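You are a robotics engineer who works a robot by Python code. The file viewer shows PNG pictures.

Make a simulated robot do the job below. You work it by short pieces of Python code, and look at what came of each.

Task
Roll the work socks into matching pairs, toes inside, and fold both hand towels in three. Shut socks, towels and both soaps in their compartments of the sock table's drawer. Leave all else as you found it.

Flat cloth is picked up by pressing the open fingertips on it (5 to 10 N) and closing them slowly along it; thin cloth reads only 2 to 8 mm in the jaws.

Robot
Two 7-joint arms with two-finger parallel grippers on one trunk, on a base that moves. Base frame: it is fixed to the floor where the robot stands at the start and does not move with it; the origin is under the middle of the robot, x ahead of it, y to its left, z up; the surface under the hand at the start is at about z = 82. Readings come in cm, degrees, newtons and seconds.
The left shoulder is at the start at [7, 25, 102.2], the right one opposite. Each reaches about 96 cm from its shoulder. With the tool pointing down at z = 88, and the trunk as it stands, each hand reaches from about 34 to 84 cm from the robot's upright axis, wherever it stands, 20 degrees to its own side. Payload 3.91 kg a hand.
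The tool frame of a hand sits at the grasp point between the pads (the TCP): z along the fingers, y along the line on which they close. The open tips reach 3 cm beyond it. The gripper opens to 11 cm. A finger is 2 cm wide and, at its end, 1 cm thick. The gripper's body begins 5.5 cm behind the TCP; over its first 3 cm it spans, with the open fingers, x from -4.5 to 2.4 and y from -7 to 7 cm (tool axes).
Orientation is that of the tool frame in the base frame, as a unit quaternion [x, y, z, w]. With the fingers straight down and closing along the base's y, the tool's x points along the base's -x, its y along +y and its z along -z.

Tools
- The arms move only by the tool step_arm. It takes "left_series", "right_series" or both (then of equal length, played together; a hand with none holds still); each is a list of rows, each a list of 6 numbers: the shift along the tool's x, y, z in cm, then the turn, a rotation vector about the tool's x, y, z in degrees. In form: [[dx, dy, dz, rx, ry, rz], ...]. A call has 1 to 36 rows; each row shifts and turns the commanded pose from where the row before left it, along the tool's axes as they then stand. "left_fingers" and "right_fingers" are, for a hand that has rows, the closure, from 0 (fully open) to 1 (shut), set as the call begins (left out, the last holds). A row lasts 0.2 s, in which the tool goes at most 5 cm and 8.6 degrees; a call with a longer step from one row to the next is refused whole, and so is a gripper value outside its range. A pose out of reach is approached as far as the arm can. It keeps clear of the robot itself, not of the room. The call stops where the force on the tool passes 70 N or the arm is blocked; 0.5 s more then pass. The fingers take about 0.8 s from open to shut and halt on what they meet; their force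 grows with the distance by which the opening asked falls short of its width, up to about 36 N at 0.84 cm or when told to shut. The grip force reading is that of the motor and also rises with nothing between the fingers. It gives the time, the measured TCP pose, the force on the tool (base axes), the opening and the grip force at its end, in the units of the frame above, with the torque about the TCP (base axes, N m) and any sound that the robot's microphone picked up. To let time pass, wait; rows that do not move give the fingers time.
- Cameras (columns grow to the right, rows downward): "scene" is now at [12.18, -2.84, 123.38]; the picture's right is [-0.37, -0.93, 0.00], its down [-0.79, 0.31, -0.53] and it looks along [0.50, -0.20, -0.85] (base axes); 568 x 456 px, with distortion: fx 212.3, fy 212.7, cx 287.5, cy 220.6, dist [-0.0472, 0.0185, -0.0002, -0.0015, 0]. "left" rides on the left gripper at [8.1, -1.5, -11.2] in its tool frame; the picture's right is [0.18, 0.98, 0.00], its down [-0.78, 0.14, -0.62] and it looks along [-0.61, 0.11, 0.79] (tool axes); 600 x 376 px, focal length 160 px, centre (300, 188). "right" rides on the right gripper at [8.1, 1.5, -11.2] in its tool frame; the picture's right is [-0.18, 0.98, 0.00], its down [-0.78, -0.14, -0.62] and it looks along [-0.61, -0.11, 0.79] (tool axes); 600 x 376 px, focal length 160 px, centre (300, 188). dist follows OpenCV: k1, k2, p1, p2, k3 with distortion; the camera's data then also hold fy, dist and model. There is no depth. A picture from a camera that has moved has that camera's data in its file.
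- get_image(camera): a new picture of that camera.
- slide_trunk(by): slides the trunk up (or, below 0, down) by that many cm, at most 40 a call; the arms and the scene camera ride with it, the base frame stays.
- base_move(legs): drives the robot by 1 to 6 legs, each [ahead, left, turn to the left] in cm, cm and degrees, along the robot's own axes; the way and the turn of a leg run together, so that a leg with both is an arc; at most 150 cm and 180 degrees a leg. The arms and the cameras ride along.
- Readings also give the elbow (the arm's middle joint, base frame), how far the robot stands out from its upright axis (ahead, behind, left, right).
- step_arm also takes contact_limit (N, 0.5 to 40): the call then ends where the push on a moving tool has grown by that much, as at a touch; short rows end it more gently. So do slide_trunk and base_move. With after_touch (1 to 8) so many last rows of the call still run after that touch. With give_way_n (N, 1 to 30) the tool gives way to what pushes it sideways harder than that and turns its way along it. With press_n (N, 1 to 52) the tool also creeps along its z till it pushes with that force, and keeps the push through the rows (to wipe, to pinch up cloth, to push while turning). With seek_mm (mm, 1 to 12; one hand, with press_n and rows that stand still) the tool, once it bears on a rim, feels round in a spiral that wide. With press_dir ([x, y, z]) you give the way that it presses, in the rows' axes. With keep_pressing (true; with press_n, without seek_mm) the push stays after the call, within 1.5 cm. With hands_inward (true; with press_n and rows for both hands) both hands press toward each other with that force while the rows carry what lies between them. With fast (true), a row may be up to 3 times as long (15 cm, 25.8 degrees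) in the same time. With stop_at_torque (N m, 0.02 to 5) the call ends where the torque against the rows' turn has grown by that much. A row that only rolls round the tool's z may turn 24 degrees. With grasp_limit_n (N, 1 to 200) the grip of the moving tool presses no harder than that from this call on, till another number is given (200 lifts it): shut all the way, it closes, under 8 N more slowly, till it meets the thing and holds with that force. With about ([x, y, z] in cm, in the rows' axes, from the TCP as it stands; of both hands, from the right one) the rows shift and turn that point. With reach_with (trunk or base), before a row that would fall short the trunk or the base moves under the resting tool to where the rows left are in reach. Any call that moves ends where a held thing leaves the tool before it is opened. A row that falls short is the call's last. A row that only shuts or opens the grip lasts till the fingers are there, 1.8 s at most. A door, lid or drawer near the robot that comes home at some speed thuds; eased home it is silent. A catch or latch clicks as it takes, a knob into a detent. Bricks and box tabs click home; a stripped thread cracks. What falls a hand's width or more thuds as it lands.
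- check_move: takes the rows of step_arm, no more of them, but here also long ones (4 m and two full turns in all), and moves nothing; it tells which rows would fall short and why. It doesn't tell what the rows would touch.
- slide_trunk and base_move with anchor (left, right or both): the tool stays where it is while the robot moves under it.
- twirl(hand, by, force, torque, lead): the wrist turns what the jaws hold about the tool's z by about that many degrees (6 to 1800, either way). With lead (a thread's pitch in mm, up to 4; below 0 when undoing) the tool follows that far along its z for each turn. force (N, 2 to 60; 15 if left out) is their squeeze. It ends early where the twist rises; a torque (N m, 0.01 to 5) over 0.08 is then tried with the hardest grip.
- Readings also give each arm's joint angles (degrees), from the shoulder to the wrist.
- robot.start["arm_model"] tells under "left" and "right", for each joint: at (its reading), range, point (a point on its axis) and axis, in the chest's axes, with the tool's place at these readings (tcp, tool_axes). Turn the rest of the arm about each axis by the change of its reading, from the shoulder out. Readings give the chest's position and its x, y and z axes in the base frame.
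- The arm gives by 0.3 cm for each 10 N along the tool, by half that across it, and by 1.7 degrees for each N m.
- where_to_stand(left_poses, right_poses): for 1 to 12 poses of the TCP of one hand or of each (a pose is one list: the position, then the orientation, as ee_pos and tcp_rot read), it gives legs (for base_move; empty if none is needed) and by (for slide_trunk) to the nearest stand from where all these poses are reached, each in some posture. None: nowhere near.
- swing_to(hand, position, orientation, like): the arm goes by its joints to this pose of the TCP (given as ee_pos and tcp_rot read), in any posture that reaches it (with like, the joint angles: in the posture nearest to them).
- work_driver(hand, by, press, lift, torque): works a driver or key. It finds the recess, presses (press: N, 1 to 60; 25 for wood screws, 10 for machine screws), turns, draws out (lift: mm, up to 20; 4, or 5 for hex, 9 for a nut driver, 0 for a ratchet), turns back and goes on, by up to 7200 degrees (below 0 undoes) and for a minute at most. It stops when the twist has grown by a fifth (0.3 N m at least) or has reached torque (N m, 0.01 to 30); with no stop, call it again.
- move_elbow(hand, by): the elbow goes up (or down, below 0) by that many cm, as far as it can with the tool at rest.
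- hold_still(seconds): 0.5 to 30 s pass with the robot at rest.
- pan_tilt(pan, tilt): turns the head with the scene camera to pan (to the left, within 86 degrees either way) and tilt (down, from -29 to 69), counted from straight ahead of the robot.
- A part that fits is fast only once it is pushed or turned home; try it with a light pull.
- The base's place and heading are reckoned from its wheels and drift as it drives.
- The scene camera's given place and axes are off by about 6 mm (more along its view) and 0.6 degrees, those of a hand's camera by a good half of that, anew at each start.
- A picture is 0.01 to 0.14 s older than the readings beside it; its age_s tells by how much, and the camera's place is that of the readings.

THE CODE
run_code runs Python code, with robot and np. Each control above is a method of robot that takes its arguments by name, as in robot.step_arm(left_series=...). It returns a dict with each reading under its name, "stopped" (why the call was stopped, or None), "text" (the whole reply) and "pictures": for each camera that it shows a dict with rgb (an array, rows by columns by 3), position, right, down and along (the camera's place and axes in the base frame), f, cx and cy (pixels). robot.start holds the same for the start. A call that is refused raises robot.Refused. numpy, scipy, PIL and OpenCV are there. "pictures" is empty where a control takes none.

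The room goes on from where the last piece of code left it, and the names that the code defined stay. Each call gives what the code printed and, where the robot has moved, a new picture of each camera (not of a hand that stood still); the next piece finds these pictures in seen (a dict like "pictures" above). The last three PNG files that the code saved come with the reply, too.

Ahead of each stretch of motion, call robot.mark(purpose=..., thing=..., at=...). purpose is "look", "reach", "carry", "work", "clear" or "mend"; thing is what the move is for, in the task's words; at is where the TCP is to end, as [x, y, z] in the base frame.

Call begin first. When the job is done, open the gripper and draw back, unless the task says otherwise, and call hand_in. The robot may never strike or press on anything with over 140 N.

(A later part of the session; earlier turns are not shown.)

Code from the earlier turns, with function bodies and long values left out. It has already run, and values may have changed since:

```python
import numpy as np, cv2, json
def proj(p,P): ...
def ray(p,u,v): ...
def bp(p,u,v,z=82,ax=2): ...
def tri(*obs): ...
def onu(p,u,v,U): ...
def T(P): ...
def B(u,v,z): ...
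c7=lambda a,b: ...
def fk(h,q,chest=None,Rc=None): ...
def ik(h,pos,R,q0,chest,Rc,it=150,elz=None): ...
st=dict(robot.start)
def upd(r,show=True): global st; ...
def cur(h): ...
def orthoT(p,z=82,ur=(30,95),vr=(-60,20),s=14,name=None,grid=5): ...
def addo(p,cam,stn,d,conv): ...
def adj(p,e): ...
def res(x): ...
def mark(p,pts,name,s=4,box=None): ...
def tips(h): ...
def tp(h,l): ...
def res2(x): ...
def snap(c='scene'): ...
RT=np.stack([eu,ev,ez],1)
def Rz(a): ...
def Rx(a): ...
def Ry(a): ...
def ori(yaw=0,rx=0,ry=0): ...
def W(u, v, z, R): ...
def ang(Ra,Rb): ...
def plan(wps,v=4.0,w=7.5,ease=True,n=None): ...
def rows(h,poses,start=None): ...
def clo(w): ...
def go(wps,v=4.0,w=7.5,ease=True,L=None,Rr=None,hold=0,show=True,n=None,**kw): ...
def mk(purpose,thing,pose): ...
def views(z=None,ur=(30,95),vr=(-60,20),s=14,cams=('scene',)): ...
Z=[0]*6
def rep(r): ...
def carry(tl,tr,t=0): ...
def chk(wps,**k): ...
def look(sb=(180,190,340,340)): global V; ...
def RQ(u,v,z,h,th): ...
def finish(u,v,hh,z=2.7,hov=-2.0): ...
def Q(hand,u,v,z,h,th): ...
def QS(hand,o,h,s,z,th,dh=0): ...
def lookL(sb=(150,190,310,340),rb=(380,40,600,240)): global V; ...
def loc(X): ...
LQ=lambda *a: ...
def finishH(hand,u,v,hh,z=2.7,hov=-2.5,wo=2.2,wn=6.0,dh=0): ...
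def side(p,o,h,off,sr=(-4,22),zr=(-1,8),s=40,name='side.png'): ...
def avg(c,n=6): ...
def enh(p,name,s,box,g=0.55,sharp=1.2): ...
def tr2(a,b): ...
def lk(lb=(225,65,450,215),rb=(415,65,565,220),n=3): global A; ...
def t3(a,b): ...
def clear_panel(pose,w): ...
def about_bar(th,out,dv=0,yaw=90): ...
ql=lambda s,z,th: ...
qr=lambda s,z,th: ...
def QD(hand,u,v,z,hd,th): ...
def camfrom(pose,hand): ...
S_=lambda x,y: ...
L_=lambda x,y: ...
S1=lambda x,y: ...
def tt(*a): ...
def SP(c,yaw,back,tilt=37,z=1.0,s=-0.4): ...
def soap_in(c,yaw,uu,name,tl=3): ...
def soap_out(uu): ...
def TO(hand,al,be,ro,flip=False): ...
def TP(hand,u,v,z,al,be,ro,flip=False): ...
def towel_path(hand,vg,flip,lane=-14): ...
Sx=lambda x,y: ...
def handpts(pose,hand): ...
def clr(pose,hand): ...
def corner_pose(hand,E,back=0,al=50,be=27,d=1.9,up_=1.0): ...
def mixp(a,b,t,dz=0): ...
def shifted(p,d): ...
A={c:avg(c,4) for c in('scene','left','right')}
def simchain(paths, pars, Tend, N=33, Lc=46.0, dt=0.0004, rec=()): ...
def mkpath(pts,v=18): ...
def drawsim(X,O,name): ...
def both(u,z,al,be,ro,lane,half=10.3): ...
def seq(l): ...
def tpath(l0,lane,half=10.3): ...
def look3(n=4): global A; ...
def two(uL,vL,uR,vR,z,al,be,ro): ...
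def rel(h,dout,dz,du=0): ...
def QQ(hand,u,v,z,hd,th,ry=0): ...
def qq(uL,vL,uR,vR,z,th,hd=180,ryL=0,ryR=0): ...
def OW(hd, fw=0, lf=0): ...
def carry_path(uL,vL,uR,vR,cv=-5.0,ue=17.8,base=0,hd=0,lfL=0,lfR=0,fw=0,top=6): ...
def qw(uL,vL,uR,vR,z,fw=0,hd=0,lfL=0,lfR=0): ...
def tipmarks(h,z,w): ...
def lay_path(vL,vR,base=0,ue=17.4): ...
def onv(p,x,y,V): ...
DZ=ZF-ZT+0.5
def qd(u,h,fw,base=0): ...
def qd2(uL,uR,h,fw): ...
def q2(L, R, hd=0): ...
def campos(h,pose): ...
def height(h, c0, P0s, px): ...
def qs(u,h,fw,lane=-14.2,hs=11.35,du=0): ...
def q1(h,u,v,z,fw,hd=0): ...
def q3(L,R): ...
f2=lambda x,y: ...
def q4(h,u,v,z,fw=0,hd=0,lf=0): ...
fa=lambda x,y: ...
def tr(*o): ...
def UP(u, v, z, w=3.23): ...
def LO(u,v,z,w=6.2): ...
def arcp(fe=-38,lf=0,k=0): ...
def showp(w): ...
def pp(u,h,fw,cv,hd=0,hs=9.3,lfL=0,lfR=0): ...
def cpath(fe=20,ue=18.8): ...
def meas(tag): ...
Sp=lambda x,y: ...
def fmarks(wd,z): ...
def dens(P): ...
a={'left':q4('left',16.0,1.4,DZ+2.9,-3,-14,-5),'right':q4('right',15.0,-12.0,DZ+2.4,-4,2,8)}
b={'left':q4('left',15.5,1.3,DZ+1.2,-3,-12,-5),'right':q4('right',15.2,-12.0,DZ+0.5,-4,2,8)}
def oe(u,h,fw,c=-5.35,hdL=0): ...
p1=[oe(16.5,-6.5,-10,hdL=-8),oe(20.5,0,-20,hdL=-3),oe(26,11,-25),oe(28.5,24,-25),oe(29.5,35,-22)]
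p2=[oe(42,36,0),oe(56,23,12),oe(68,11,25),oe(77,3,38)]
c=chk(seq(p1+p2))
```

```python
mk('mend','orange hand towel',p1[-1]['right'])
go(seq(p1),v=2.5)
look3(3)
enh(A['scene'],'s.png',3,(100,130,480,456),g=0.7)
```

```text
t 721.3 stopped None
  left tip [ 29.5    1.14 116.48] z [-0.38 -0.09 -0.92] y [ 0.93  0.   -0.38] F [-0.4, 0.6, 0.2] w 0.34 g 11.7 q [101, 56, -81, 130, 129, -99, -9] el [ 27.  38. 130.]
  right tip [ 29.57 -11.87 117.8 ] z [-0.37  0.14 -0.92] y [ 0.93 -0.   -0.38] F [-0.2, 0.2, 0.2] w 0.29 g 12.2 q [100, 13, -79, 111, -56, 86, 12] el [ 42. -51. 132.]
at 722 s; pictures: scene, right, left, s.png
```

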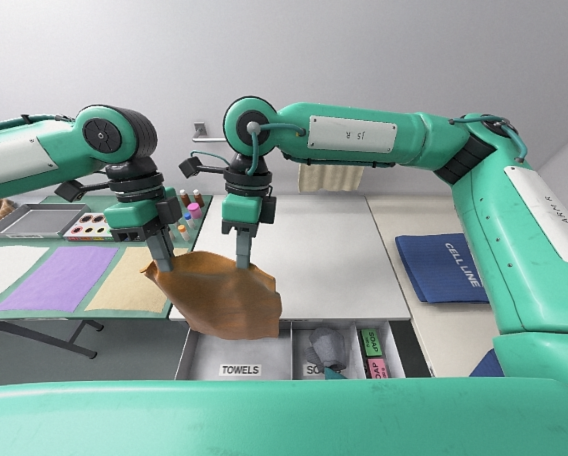

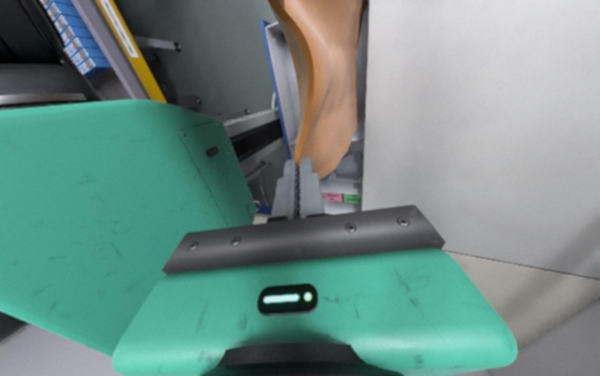

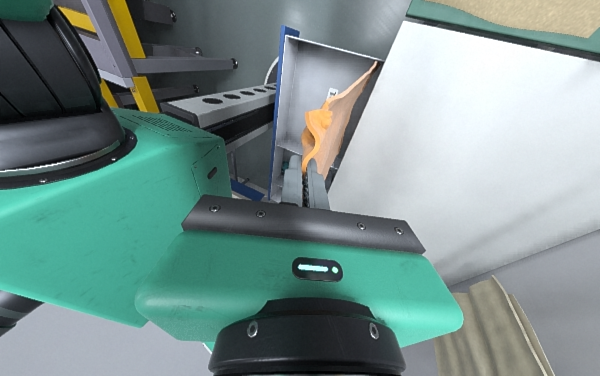

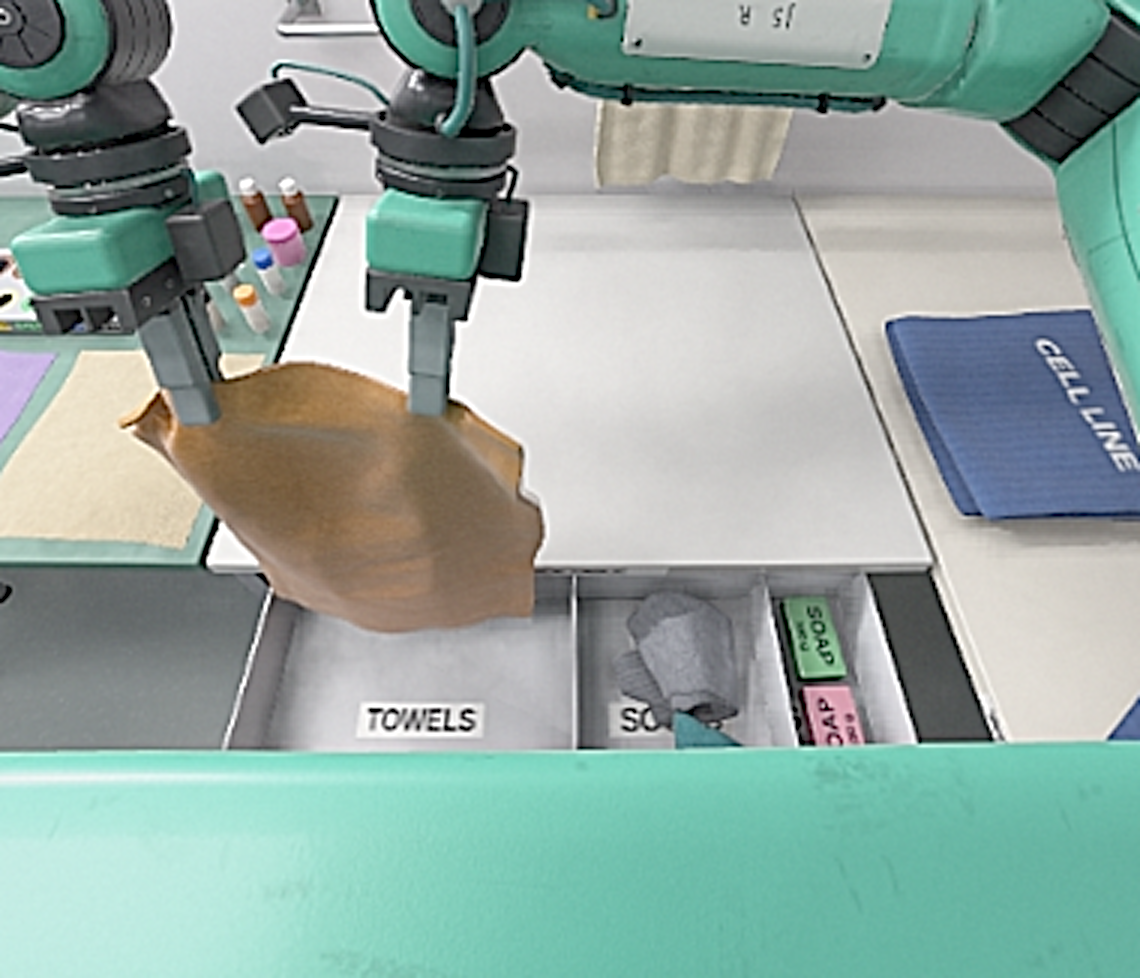

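```python
enh(A['left'],'l.png',6,(260,30,410,200),g=0.8)
enh(A['right'],'r.png',5,(240,0,400,210),g=0.8)
enh(A['scene'],'s.png',7,(130,235,295,355),g=0.6)
print(T(tri((A['left'],377,61),(A['scene'],191,329))[0]),tri((A['left'],377,61),(A['scene'],191,329))[1])
for x,y in [(277.5,335),(228,340),(191,329)]:
    print([T(bp(A['scene'],x,y,z)).round(1).tolist() for z in (72,76,80,85)])
```

```text
[31.37070109 10.13300078 78.1051435 ] [0.2, 0.2]
[[31.1, -16.7, 72.0], [30.0, -16.8, 76.0], [28.9, -17.0, 80.0], [27.4, -17.1, 85.0]]
[[29.7, -0.4, 72.0], [28.6, -1.4, 76.0], [27.6, -2.4, 80.0], [26.3, -3.6, 85.0]]
[[33.1, 12.8, 72.0], [31.9, 11.1, 76.0], [30.6, 9.5, 80.0], [29.1, 7.4, 85.0]]
at 722 s; pictures: l.png, r.png, s.png
```

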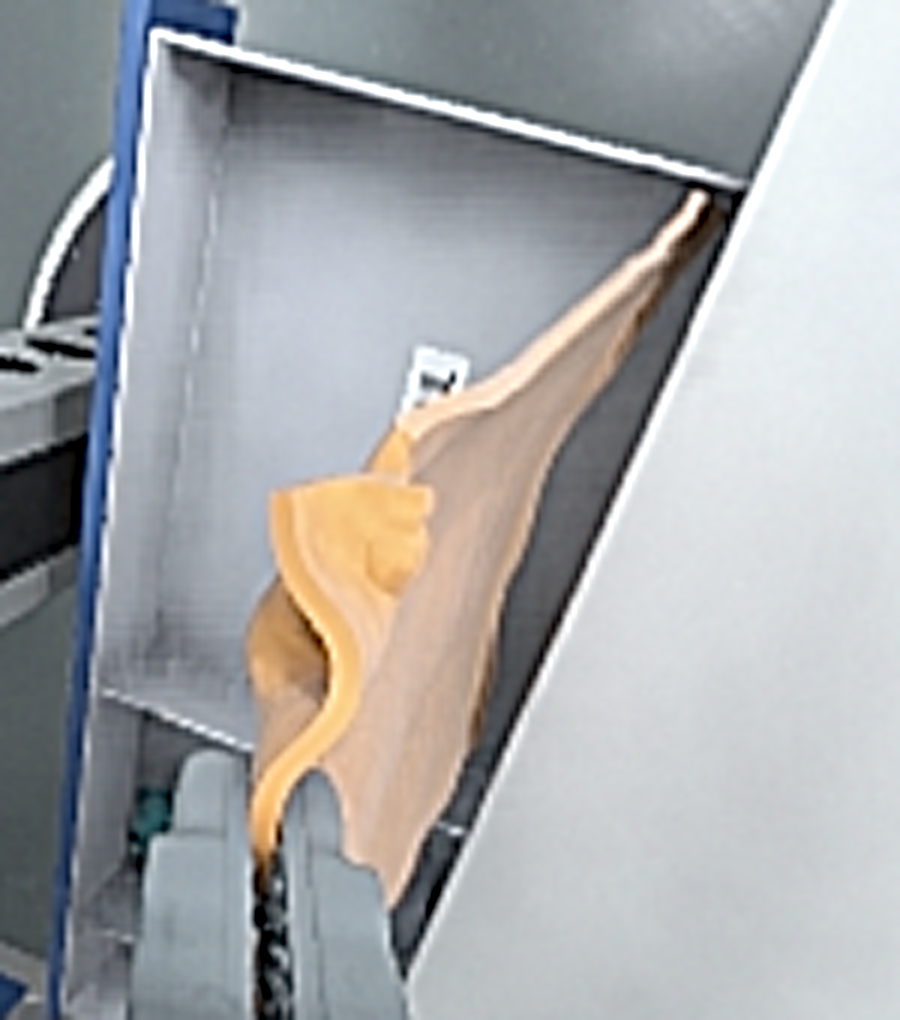

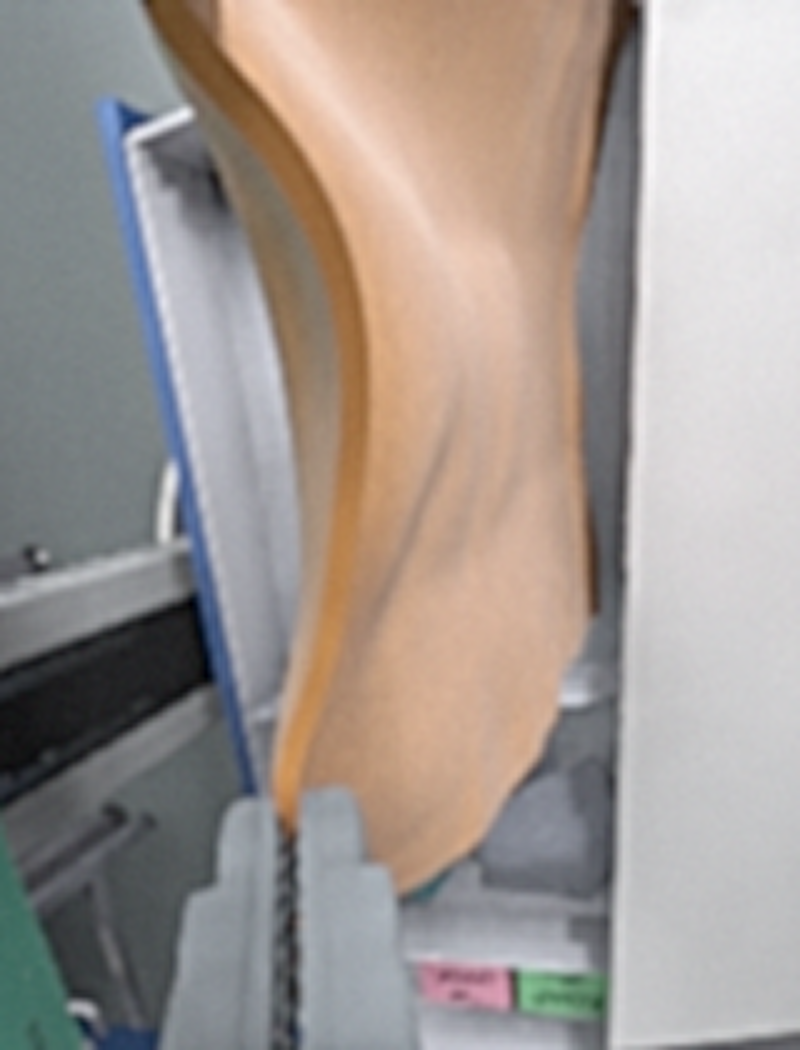

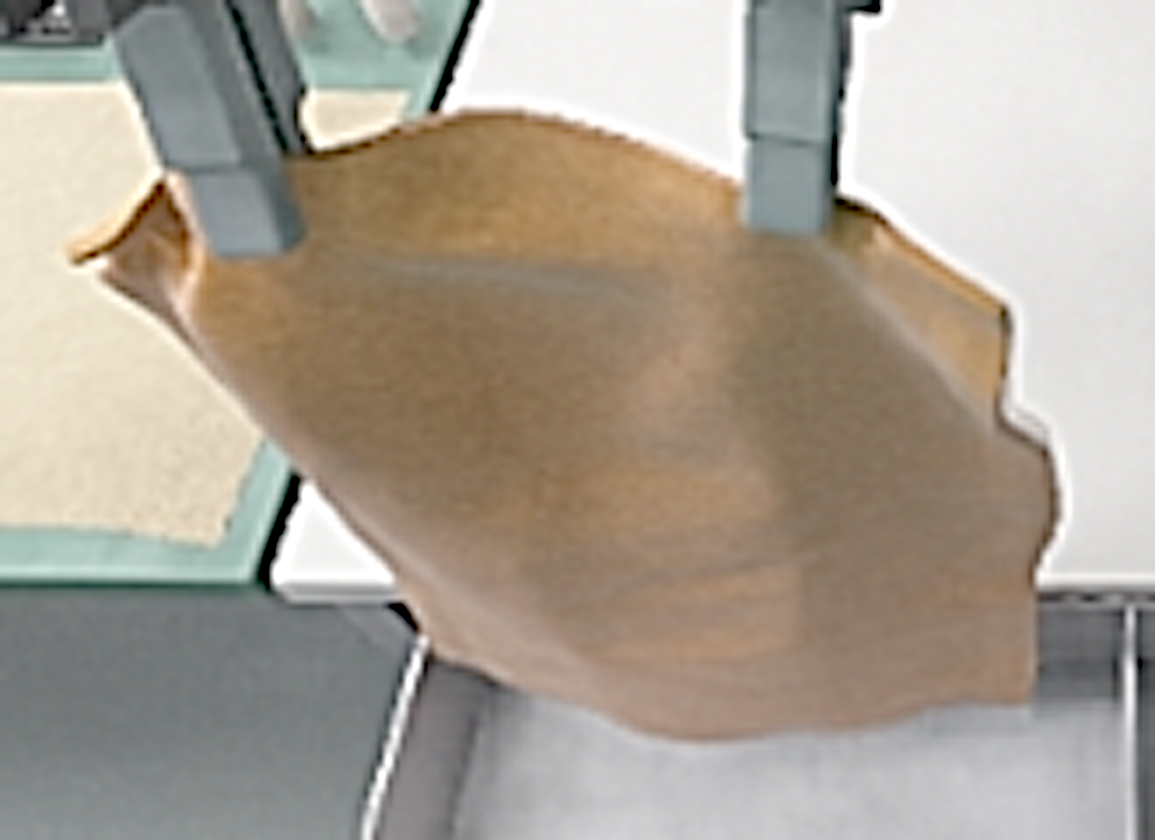

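```python
p2=[oe(35,39,-13,c=-6),oe(44,37,0,c=-6.5),oe(56,25,12,c=-6.5),oe(67,12.5,25,c=-6.5),oe(74.5,3.5,34,c=-6.5)]
c=chk(seq(p2))
print([clr(p['left'],'left') for p in p2])
if 'every row' in c['text']:
    mk('mend','orange hand towel',p2[-1]['right'])
    go(seq(p2),v=2.6)
    look3(3)
    orthoT(A['scene'],82.1,(25,90),(-30,20),14,'s.png')
```

```text
17 rows: every row is in reach
[(45.6, 45.1, 45.9), (43.2, 45.0, 51.6), (32.1, 31.2, 61.7), (17.7, 16.5, 70.4), (9.9, 5.8, 76.2)]
t 728.8 stopped None
  left tip [74.61  0.19 85.18] z [ 0.56 -0.09 -0.82] y [ 0.83 -0.    0.56] F [-0.4, 0.9, -1.0] w 0.34 g 11.2 q [73, 33, -95, 77, 50, -48, -31] el [ 36.  26. 115.]
  right tip [ 74.63 -13.2   86.3 ] z [ 0.56  0.14 -0.82] y [0.83 0.   0.56] F [-0.8, -0.1, 0.3] w 0.29 g 12.2 q [79, 4, -105, 61, -126, 49, -17] el [ 42. -45. 117.]
at 729 s; pictures: scene, right, left, s.png
```

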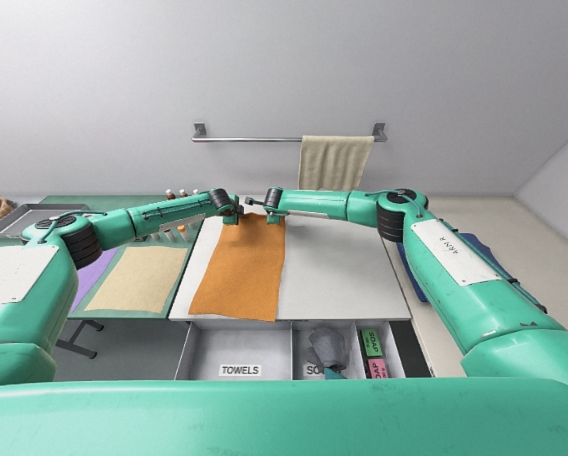

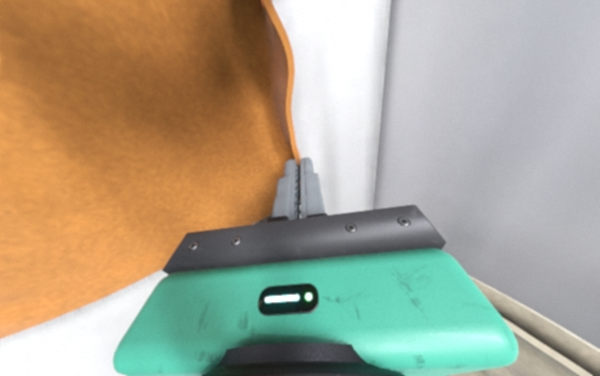

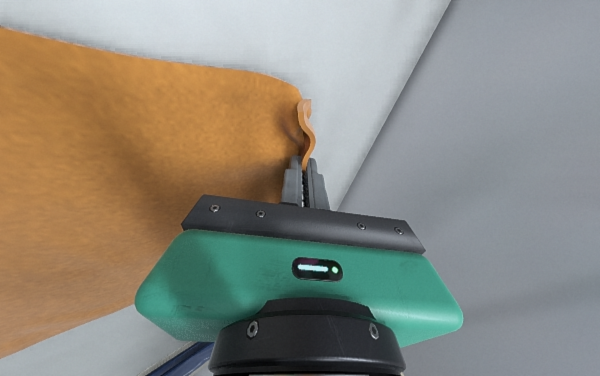

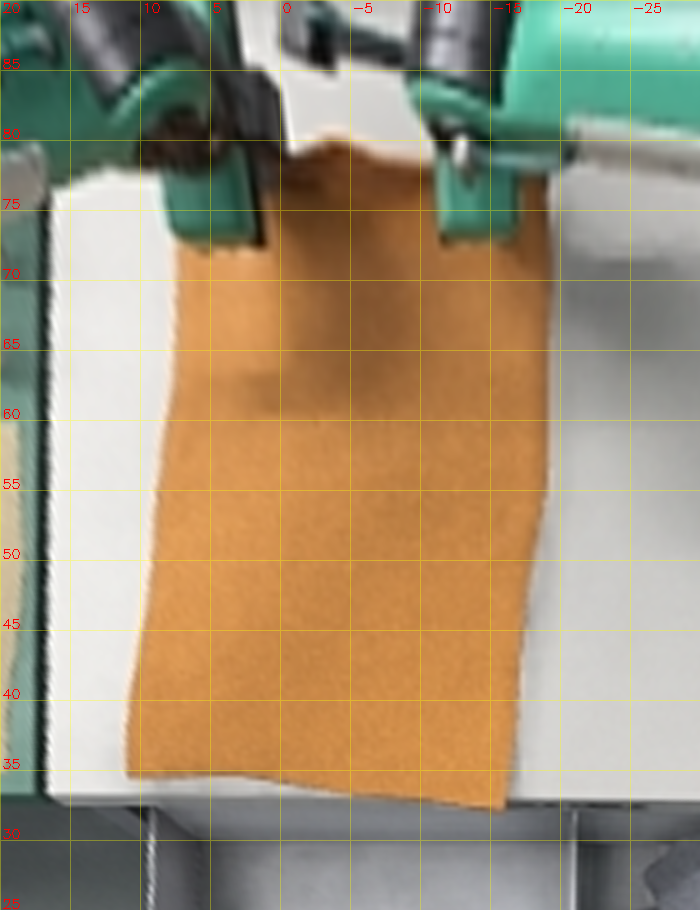

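```python
EL=np.array([81.3,-25.4,92.3]); ER=np.array([82,-50.2,93.5])
for h,E in(('left',EL),('right',ER)):
    p,R=corner_pose(h,E,7); print(h,T(p+3*R[:,2]).round(1)); print((RT.T@R).round(2))
    p0,R0=cur(h); print('now',(RT.T@R0).round(2),'angle',ang(R0,R))
print(st['left_joint angles'],st['right_joint angles'])
enh(A['scene'],'s.png',8,(285,120,395,205),g=0.9)
```

```text
left [ 77.2 -23.5  96.5]
[[-0.35  0.64  0.68]
 [ 0.29  0.77 -0.57]
 [-0.89  0.   -0.45]]
now [[ 0.05  0.83  0.56]
 [ 1.   -0.   -0.09]
 [-0.07  0.56 -0.82]] angle 70.4933621401338
right [ 77.9 -52.1  98.2]
[[ 0.35  0.64  0.68]
 [ 0.29 -0.77  0.57]
 [ 0.89  0.   -0.45]]
now [[-0.08  0.83  0.56]
 [ 0.99  0.    0.14]
 [ 0.11  0.56 -0.82]] angle 68.88496292416927
[72.9, 33.3, -95.1, 77.3, 50.5, -47.7, -30.7] [78.6, 4.3, -104.8, 61.4, -125.5, 49.4, -16.7]
at 729 s; pictures: s.png
```

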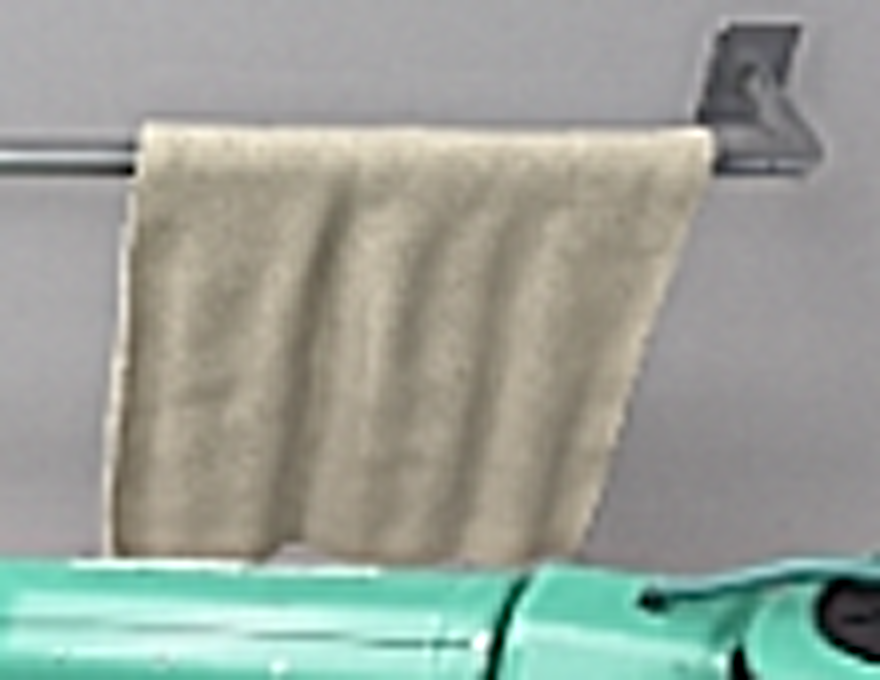

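```python
w0=oe(78.3,2.8,37,c=-6.5); w1=oe(78.5,7.5,38,c=-8)
pre={'left':corner_pose('left',EL,7),'right':corner_pose('right',ER,7)}
def sh(p,du=0,dv=0,dz=0): return (p[0]+B(du,dv,dz)-B(0,0,0),p[1])
w2={'left':sh(mixp(w1['left'],pre['left'],0.45),-2.5,1,2),'right':sh(mixp(w1['right'],pre['right'],0.5),-5.5,0,1.5)}
w3={'left':sh(mixp(w1['left'],pre['left'],0.85),-2,0,1),'right':sh(mixp(w1['right'],pre['right'],0.9),-3.5,0,0.5)}
c=chk(seq([w0,w1,w2,w3,pre]))
for w in (w0,w1,w2,w3,pre): print([clr(w[h],h) for h in w])
showp([w2,w3,pre])
```

```text
15 rows: every row is in reach
[(8.8, 4.6, 79.4), (25.4, 5.7, 79.5)]
[(12.2, 9.1, 79.4), (28.5, 10.2, 79.5)]
[(19.3, 13.8, 76.5), (52.9, 15.0, 73.8)]
[(27.8, 12.2, 75.9), (68.1, 16.3, 74.8)]
[(30.5, 11.1, 77.2), (71.4, 16.2, 77.9)]
left [ 75.4 -10.3  94.4] h 12.4 fw 41 lf -21
left [ 75.4 -20.2  96.4] h 14.4 fw 51 lf -32
left [ 77.2 -23.5  96.5] h 14.5 fw 56 lf -35
right [ 72.7 -33.4  95.7] h 13.2 fw 42 lf 24
right [ 74.5 -48.4  97.9] h 15.4 fw 53 lf 33
right [ 77.9 -52.1  98.2] h 15.7 fw 56 lf 35
at 729 s; pictures: scene
```

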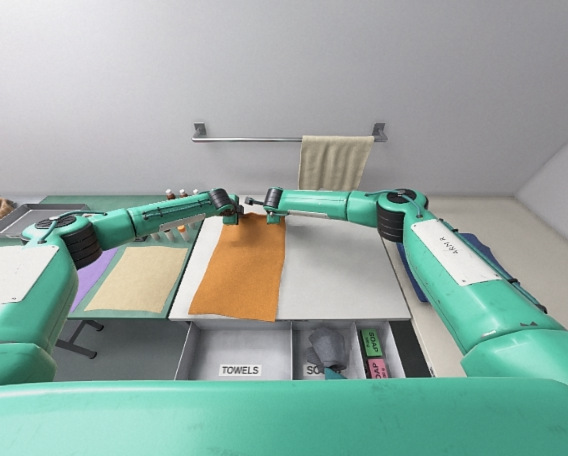

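```python
mk('clear','orange hand towel',w1['right'])
r=upd(robot.step_arm(left_series=[Z]*2,right_series=[Z]*2,left_fingers=clo(2.2),right_fingers=clo(2.2)),False)
go(seq([w0,w1]),v=2.0,show=False)
mk('reach','beige hand towel',pre['right'])
go(seq([w2,w3,pre]),v=4,L=5,Rr=5)
look3(4)
enh(A['left'],'l.png',4,(170,30,430,230),g=0.9)
enh(A['right'],'r.png',4,(170,30,430,230),g=0.9)
orthoT(A['scene'],82.1,(25,90),(-30,20),12,'s.png')
```

```text
t 735.2 stopped None
  left tip [ 77.34 -23.53  96.38] z [ 0.68 -0.57 -0.45] y [0.64 0.77 0.  ] F [-0.5, 0.9, -0.9] w 5.05 g 0.1 q [59, 18, -68, 74, 41, -31, 20] el [ 37.  16. 106.]
  right tip [ 78.2  -51.98  98.3 ] z [ 0.68  0.57 -0.46] y [ 0.64 -0.77  0.  ] F [-1.0, 0.3, 0.6] w 4.98 g 0.0 q [64, 51, -72, 70, -60, 29, -52] el [ 27. -74. 114.]
at 735 s; pictures: scene, right, left, l.png, r.png, s.png
```

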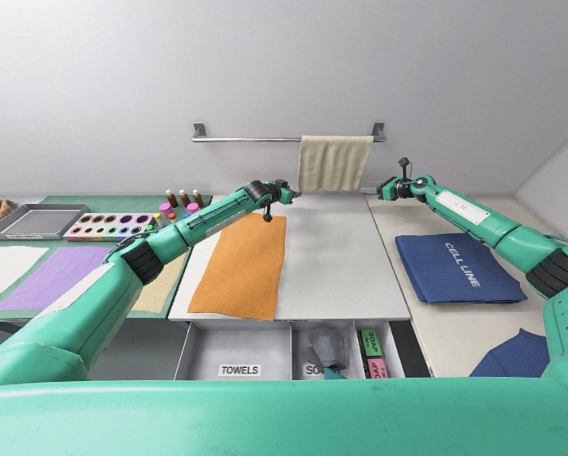

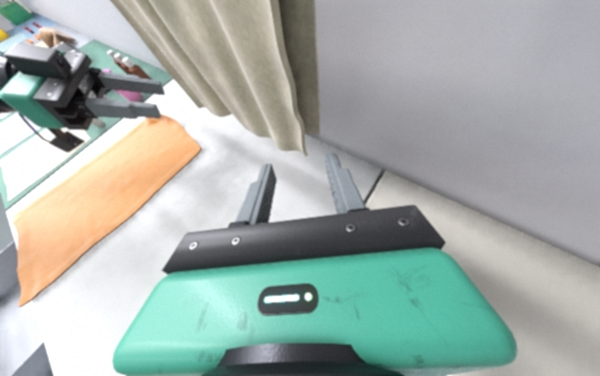

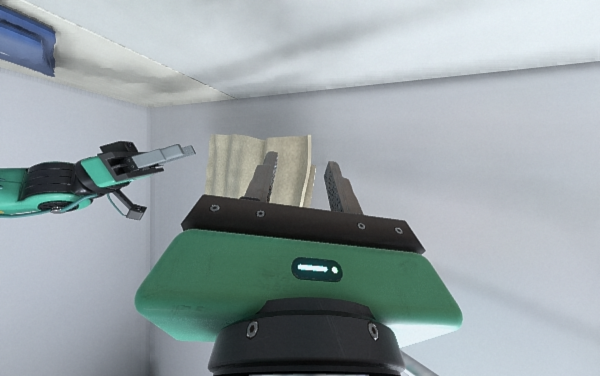

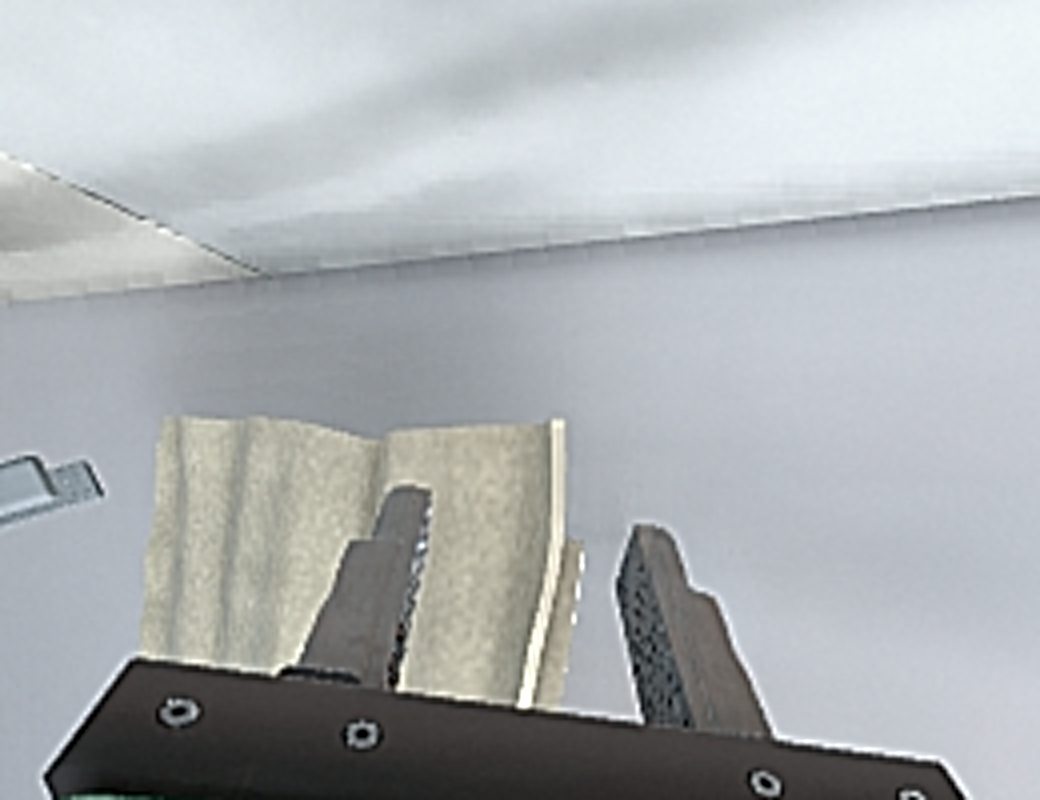

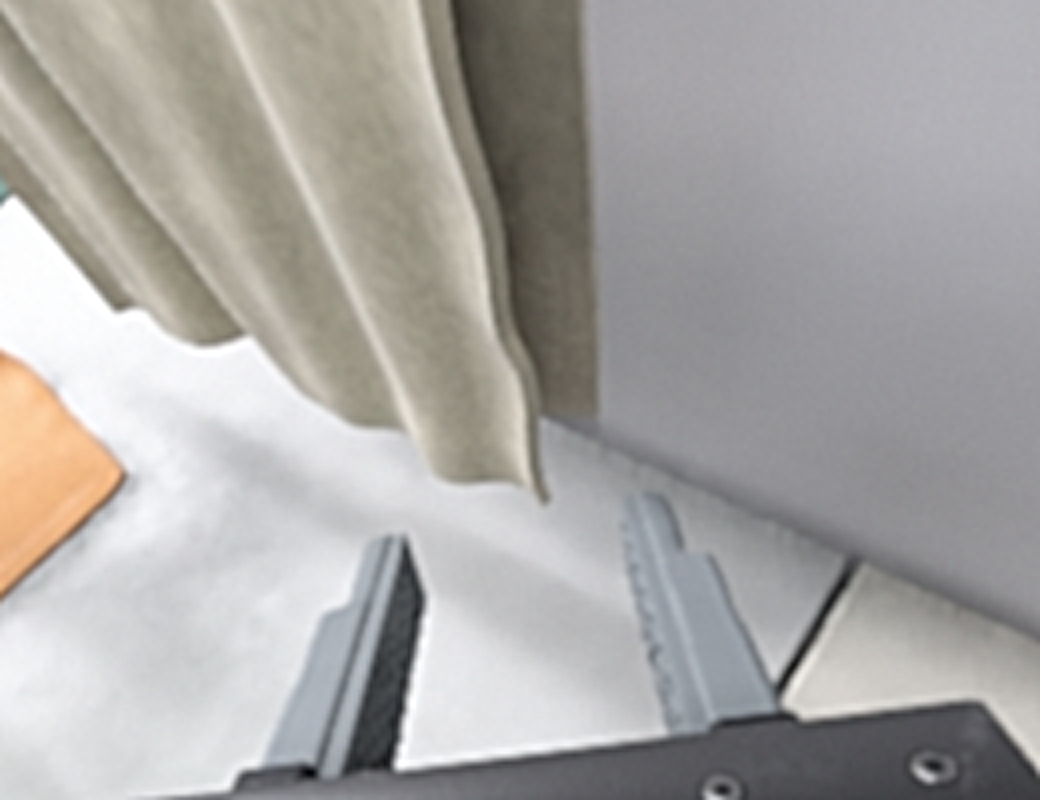

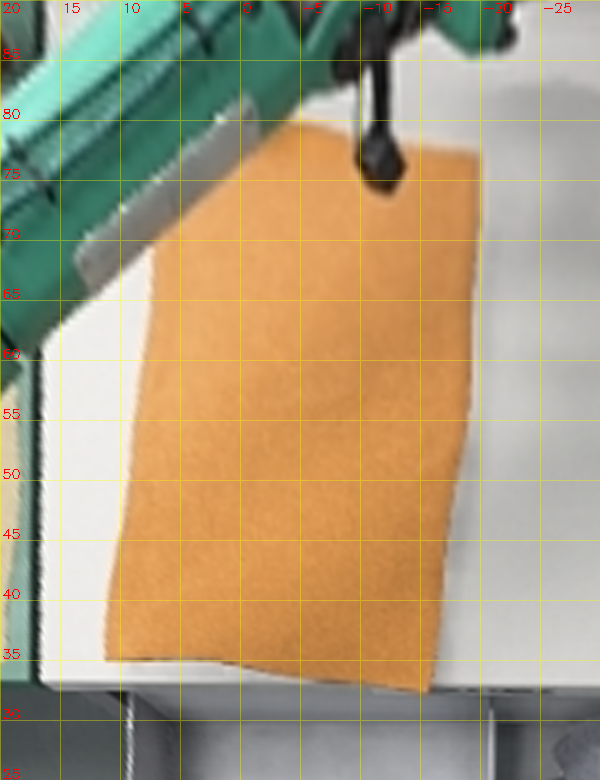

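```python
X,e=tri((A['left'],309.1,134.6),(A['right'],198.9,107.1)); EL=T(X); print(EL.round(1),e,proj(A['scene'],X))
X,e=tri((A['right'],306.3,155.0),(A['left'],209.6,134.1)); ER=T(X); print(ER.round(1),e,proj(A['scene'],X))
for u in (83,84,85): print('backL',T(onu(A['left'],315.3,165.1,u)).round(1),'backR',T(onu(A['right'],319,133.3,u)).round(1))
for h,E in(('left',EL),('right',ER)):
    p,R=corner_pose(h,E,0,d=2.1); t=p+3*R[:,2]; print(h,T(t).round(1),[T(t+s*2.5*R[:,1]).round(1) for s in(-1,1)])
enh(A['scene'],'s.png',8,(275,160,395,215),g=0.9)
```

```text
[ 81.  -25.2  93.2] [0.64, 0.64] [298.12555296 191.15420041]
[ 81.4 -49.7  94.1] [0.54, 0.54] [355.75873905 188.85467257]
backL [ 83.  -25.1  96.2] backR [ 83.  -50.9  97.8]
backL [ 84.  -25.6  96.2] backR [ 84.  -50.2  96.5]
backL [ 85.  -26.2  96.3] backR [ 85.  -49.4  95.2]
left [ 81.8 -27.5  94.2] [array([ 80.2, -29.4,  94.2]), array([ 83.4, -25.6,  94.2])]
right [ 82.2 -47.4  95.6] [array([ 80.6, -45.5,  95.6]), array([ 83.8, -49.3,  95.6])]
at 735 s; pictures: s.png
```

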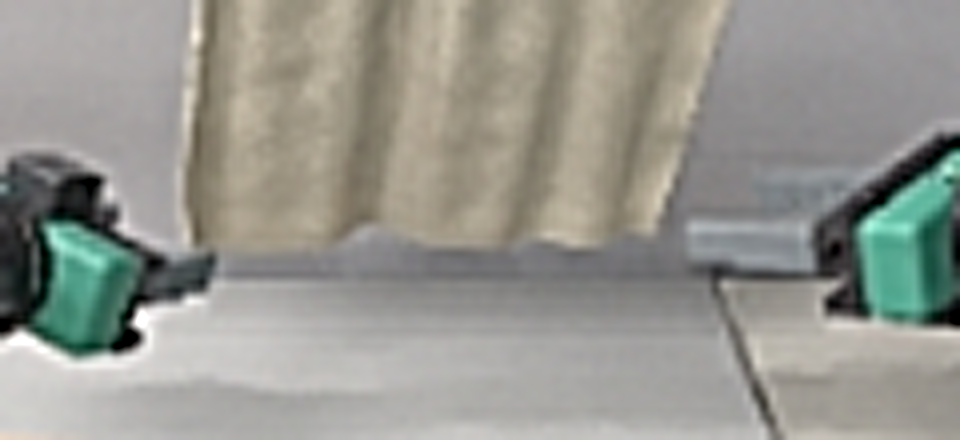

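```python
def own(p,x,y,X):
    c,r=ray(p,x,y); return c+r*np.dot(X-c,r)
EL2=T(own(A['left'],309.1,134.6,B(*EL))); ER2=T(own(A['right'],306.3,155.0,B(*ER))); print(EL2.round(1),ER2.round(1))
ER2[2]-=0.5
g1={'left':corner_pose('left',EL2,3,d=2.1),'right':corner_pose('right',ER2,3,d=2.1)}
g0={'left':corner_pose('left',EL2,0,d=2.1),'right':corner_pose('right',ER2,0,d=2.1)}
showp([g1,g0])
c=chk(seq([g1,g0]))
if 'every row' in c['text']:
    mk('reach','beige hand towel',g0['right'])
    go(seq([g1,g0]),v=2,L=4.4,Rr=4.4)
    look3(3)
    enh(A['left'],'l.png',5,(210,80,400,230),g=0.9)
    enh(A['right'],'r.png',5,(210,80,400,230),g=0.9)
```

```text
[ 80.7 -25.4  92.7] [ 81.8 -49.5  94.4]
left [ 79.5 -26.   95. ] h 13.0 fw 56 lf -35
left [ 81.5 -27.7  93.7] h 11.7 fw 56 lf -35
right [ 80.5 -48.9  96.7] h 14.2 fw 56 lf 35
right [ 82.6 -47.2  95.4] h 12.9 fw 56 lf 35
3 rows: every row is in reach
t 737.3 stopped None
  left tip [ 81.47 -27.71  93.6 ] z [ 0.68 -0.57 -0.46] y [0.64 0.77 0.  ] F [-0.5, 1.1, -0.4] w 4.45 g 0.1 q [63, 9, -72, 57, 48, -23, 14] el [ 39.  10. 108.]
  right tip [ 82.6  -47.16  95.33] z [ 0.68  0.58 -0.45] y [ 0.65 -0.76 -0.  ] F [-0.9, -0.2, 0.5] w 4.39 g 0.1 q [64, 40, -71, 59, -60, 29, -56] el [ 32. -68. 112.]
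at 737 s; pictures: scene, right, left, l.png, r.png
```

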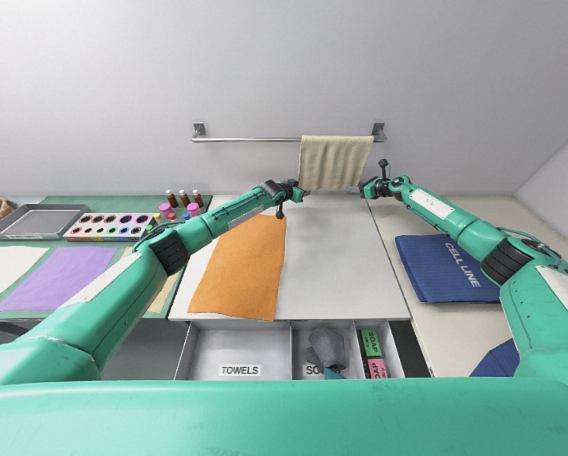

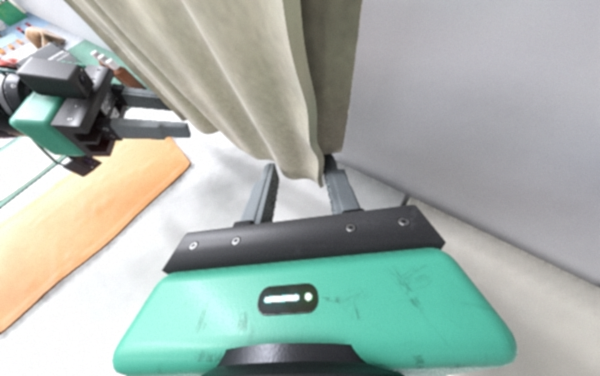

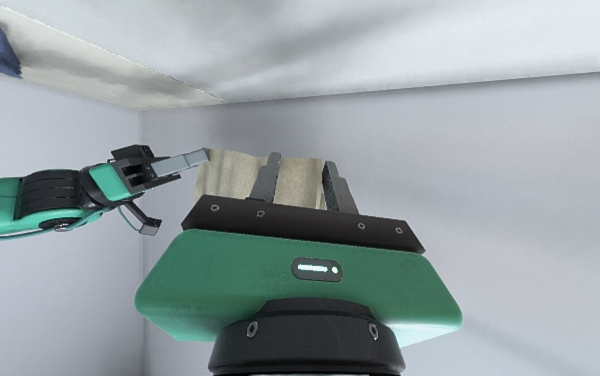

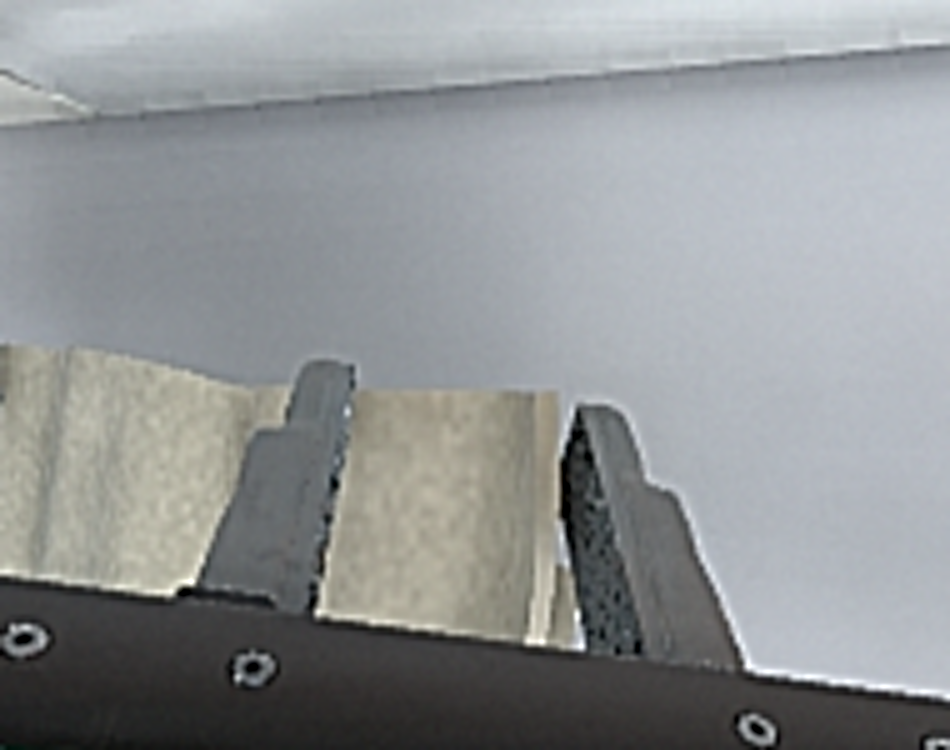

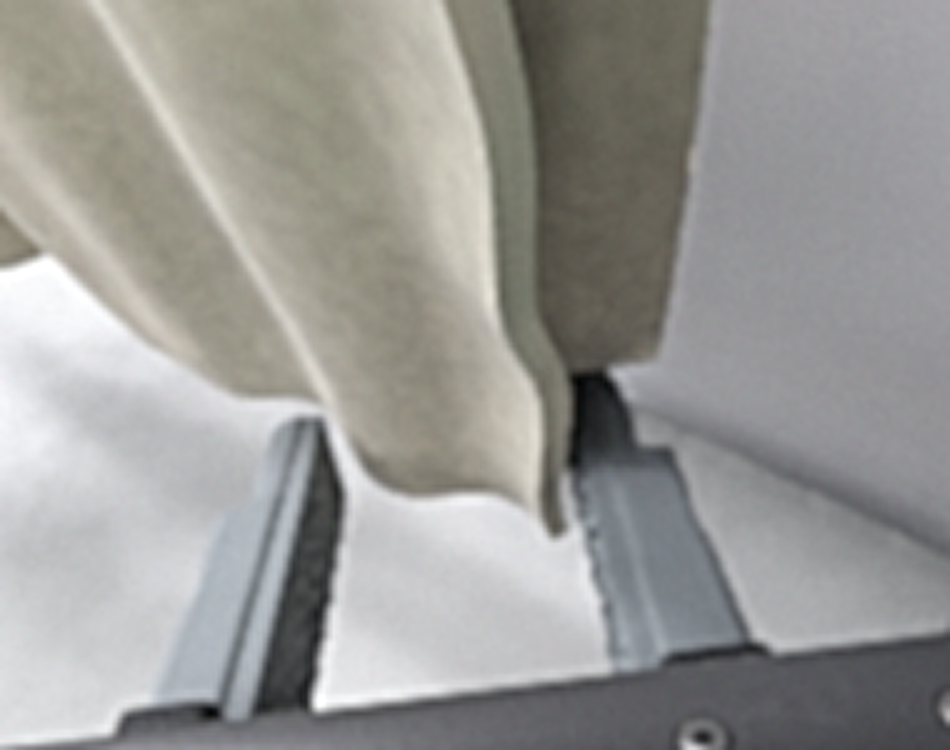

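```python
def ray2(c1,X1,p,x,y):
    r1=(X1-c1)/np.linalg.norm(X1-c1); c2,r2=ray(p,x,y); M=np.zeros((3,3)); b=np.zeros(3)
    for c,r in((c1,r1),(c2,r2)): Q=np.eye(3)-np.outer(r,r); M+=Q; b+=Q@c
    X=np.linalg.solve(M,b); return X,np.linalg.norm(np.cross(X-c2,r2))
for h,tp,E,px in(('left',(77.34,-23.53,96.38),EL2,(210+547/5-.5,80+392/5-.5)),('right',(78.2,-51.98,98.3),ER2+np.array([0,0,.5]),(210+555/5-.5,80+535/5-.5))):
    p,R=cur(h); t=p+3*R[:,2]; c1=np.array(A[h]['position'])+B(*tp)-t
    X,e=ray2(c1,B(*E),A[h],*px); print(h,T(X).round(1),round(e,2),'in tip frame',(R.T@(X-t)).round(1))
```

```text
left [ 81.3 -25.8  92.6] 0.01 in tip frame [ 1.5  1.4 -0.7]
right [ 82.3 -49.3  93.8] 0.2 in tip frame [-2.1  1.4 -0.7]
at 737 s; pictures: none, as the robot has not moved
```

```python
r=upd(robot.step_arm(left_series=[Z]*6,right_series=[Z]*6,left_fingers=1,right_fingers=1,grasp_limit_n=14))
look3(3)
enh(A['left'],'l.png',5,(210,80,400,230),g=0.9)
enh(A['right'],'r.png',5,(210,80,400,230),g=0.9)
ln=-37.4
pa=[both(73,101,42,22,35,ln,10.0),both(62,114,32,14,80,ln),both(54,128,24,6,120,ln),both(49,139,20,2,150,ln)]
c=chk(seq(pa))
```

```text
t 741.4 stopped None
  left tip [ 81.48 -27.66  93.67] z [ 0.68 -0.57 -0.46] y [0.64 0.77 0.  ] F [-0.4, 0.8, -0.4] w 0.32 g 15.3 q [63, 9, -72, 57, 48, -24, 14] el [ 39.  10. 108.]
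  right tip [ 82.61 -47.23  95.49] z [ 0.68  0.58 -0.45] y [ 0.65 -0.76  0.  ] F [-0.8, -0.2, 0.4] w 0.34 g 16.3 q [64, 40, -71, 60, -60, 28, -56] el [ 32. -69. 112.]
22 rows: every row is in reach
at 741 s; pictures: scene, right, left, l.png, r.png
```

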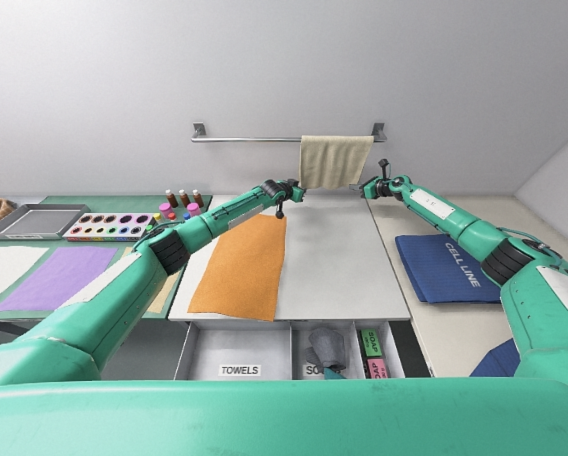

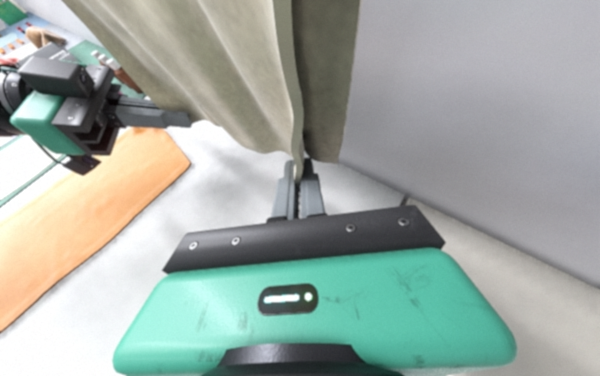

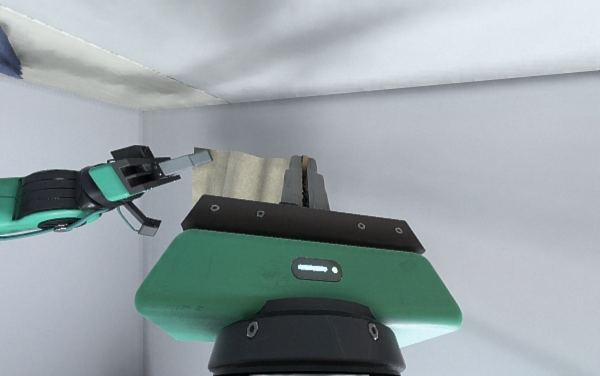

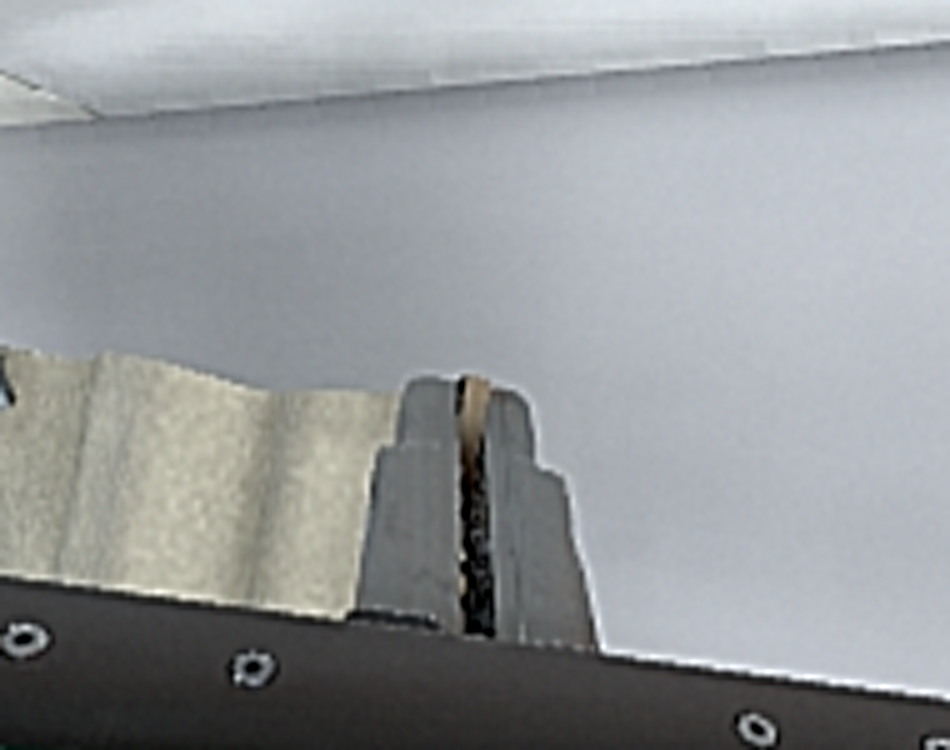

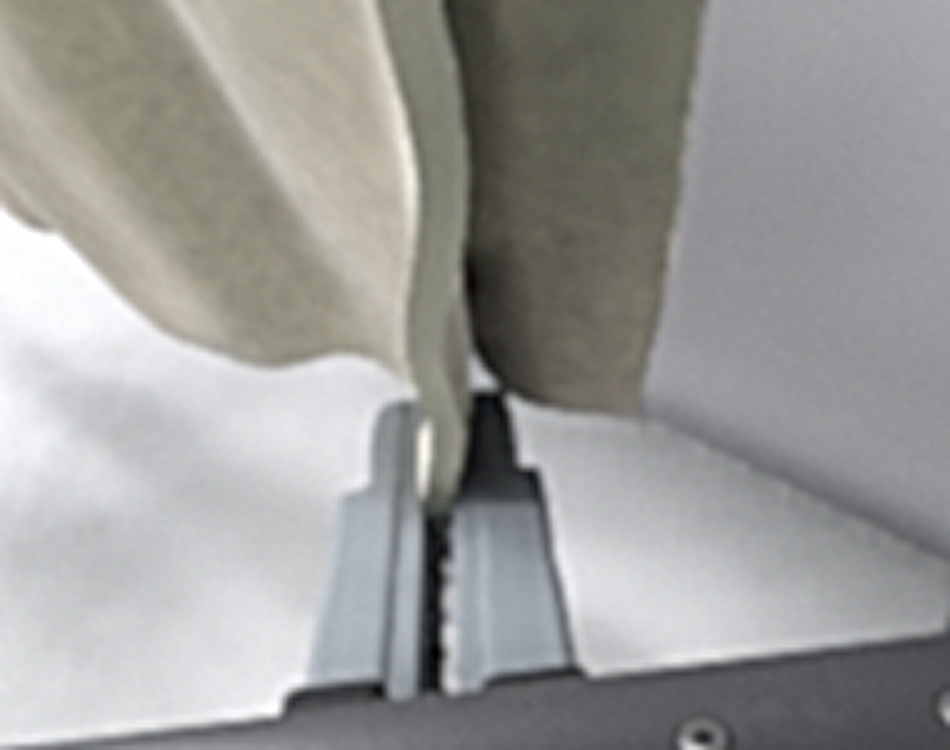

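```python
ln2=-36.6
pb=[both(62,135,22,2,165,ln2),both(78,128.8,30,4,172,ln2)]
pc=[both(75.3,125.4,28,5,168,ln2),both(61,111,22,10,160,ln2),both(48,98.3,16,20,155,ln2),both(39.5,89.5,16,32,138,ln2),both(34.3,84.8,16,39,120,ln2)]
c=chk(seq(pa+pb))
c=chk(seq(pa+pb+pc),v=4.9,w=8.4)
for w in pb+pc: print([clr(w[h],h) for h in w])
```

```text
34 rows: every row is in reach
50 rows: every row is in reach
[(48.4, 48.5, 66.2), (85.5, 42.9, 66.2)]
[(43.2, 42.8, 80.5), (79.9, 37.3, 80.5)]
[(40.7, 39.4, 78.3), (78.9, 34.1, 78.3)]
[(32.6, 25.6, 65.3), (77.5, 20.9, 65.3)]
[(32.5, 14.2, 53.6), (78.0, 11.0, 53.6)]
[(37.4, 6.3, 45.1), (76.4, 6.5, 45.1)]
[(41.0, 2.3, 39.2), (75.9, 2.8, 39.8)]
at 741 s; pictures: scene
```

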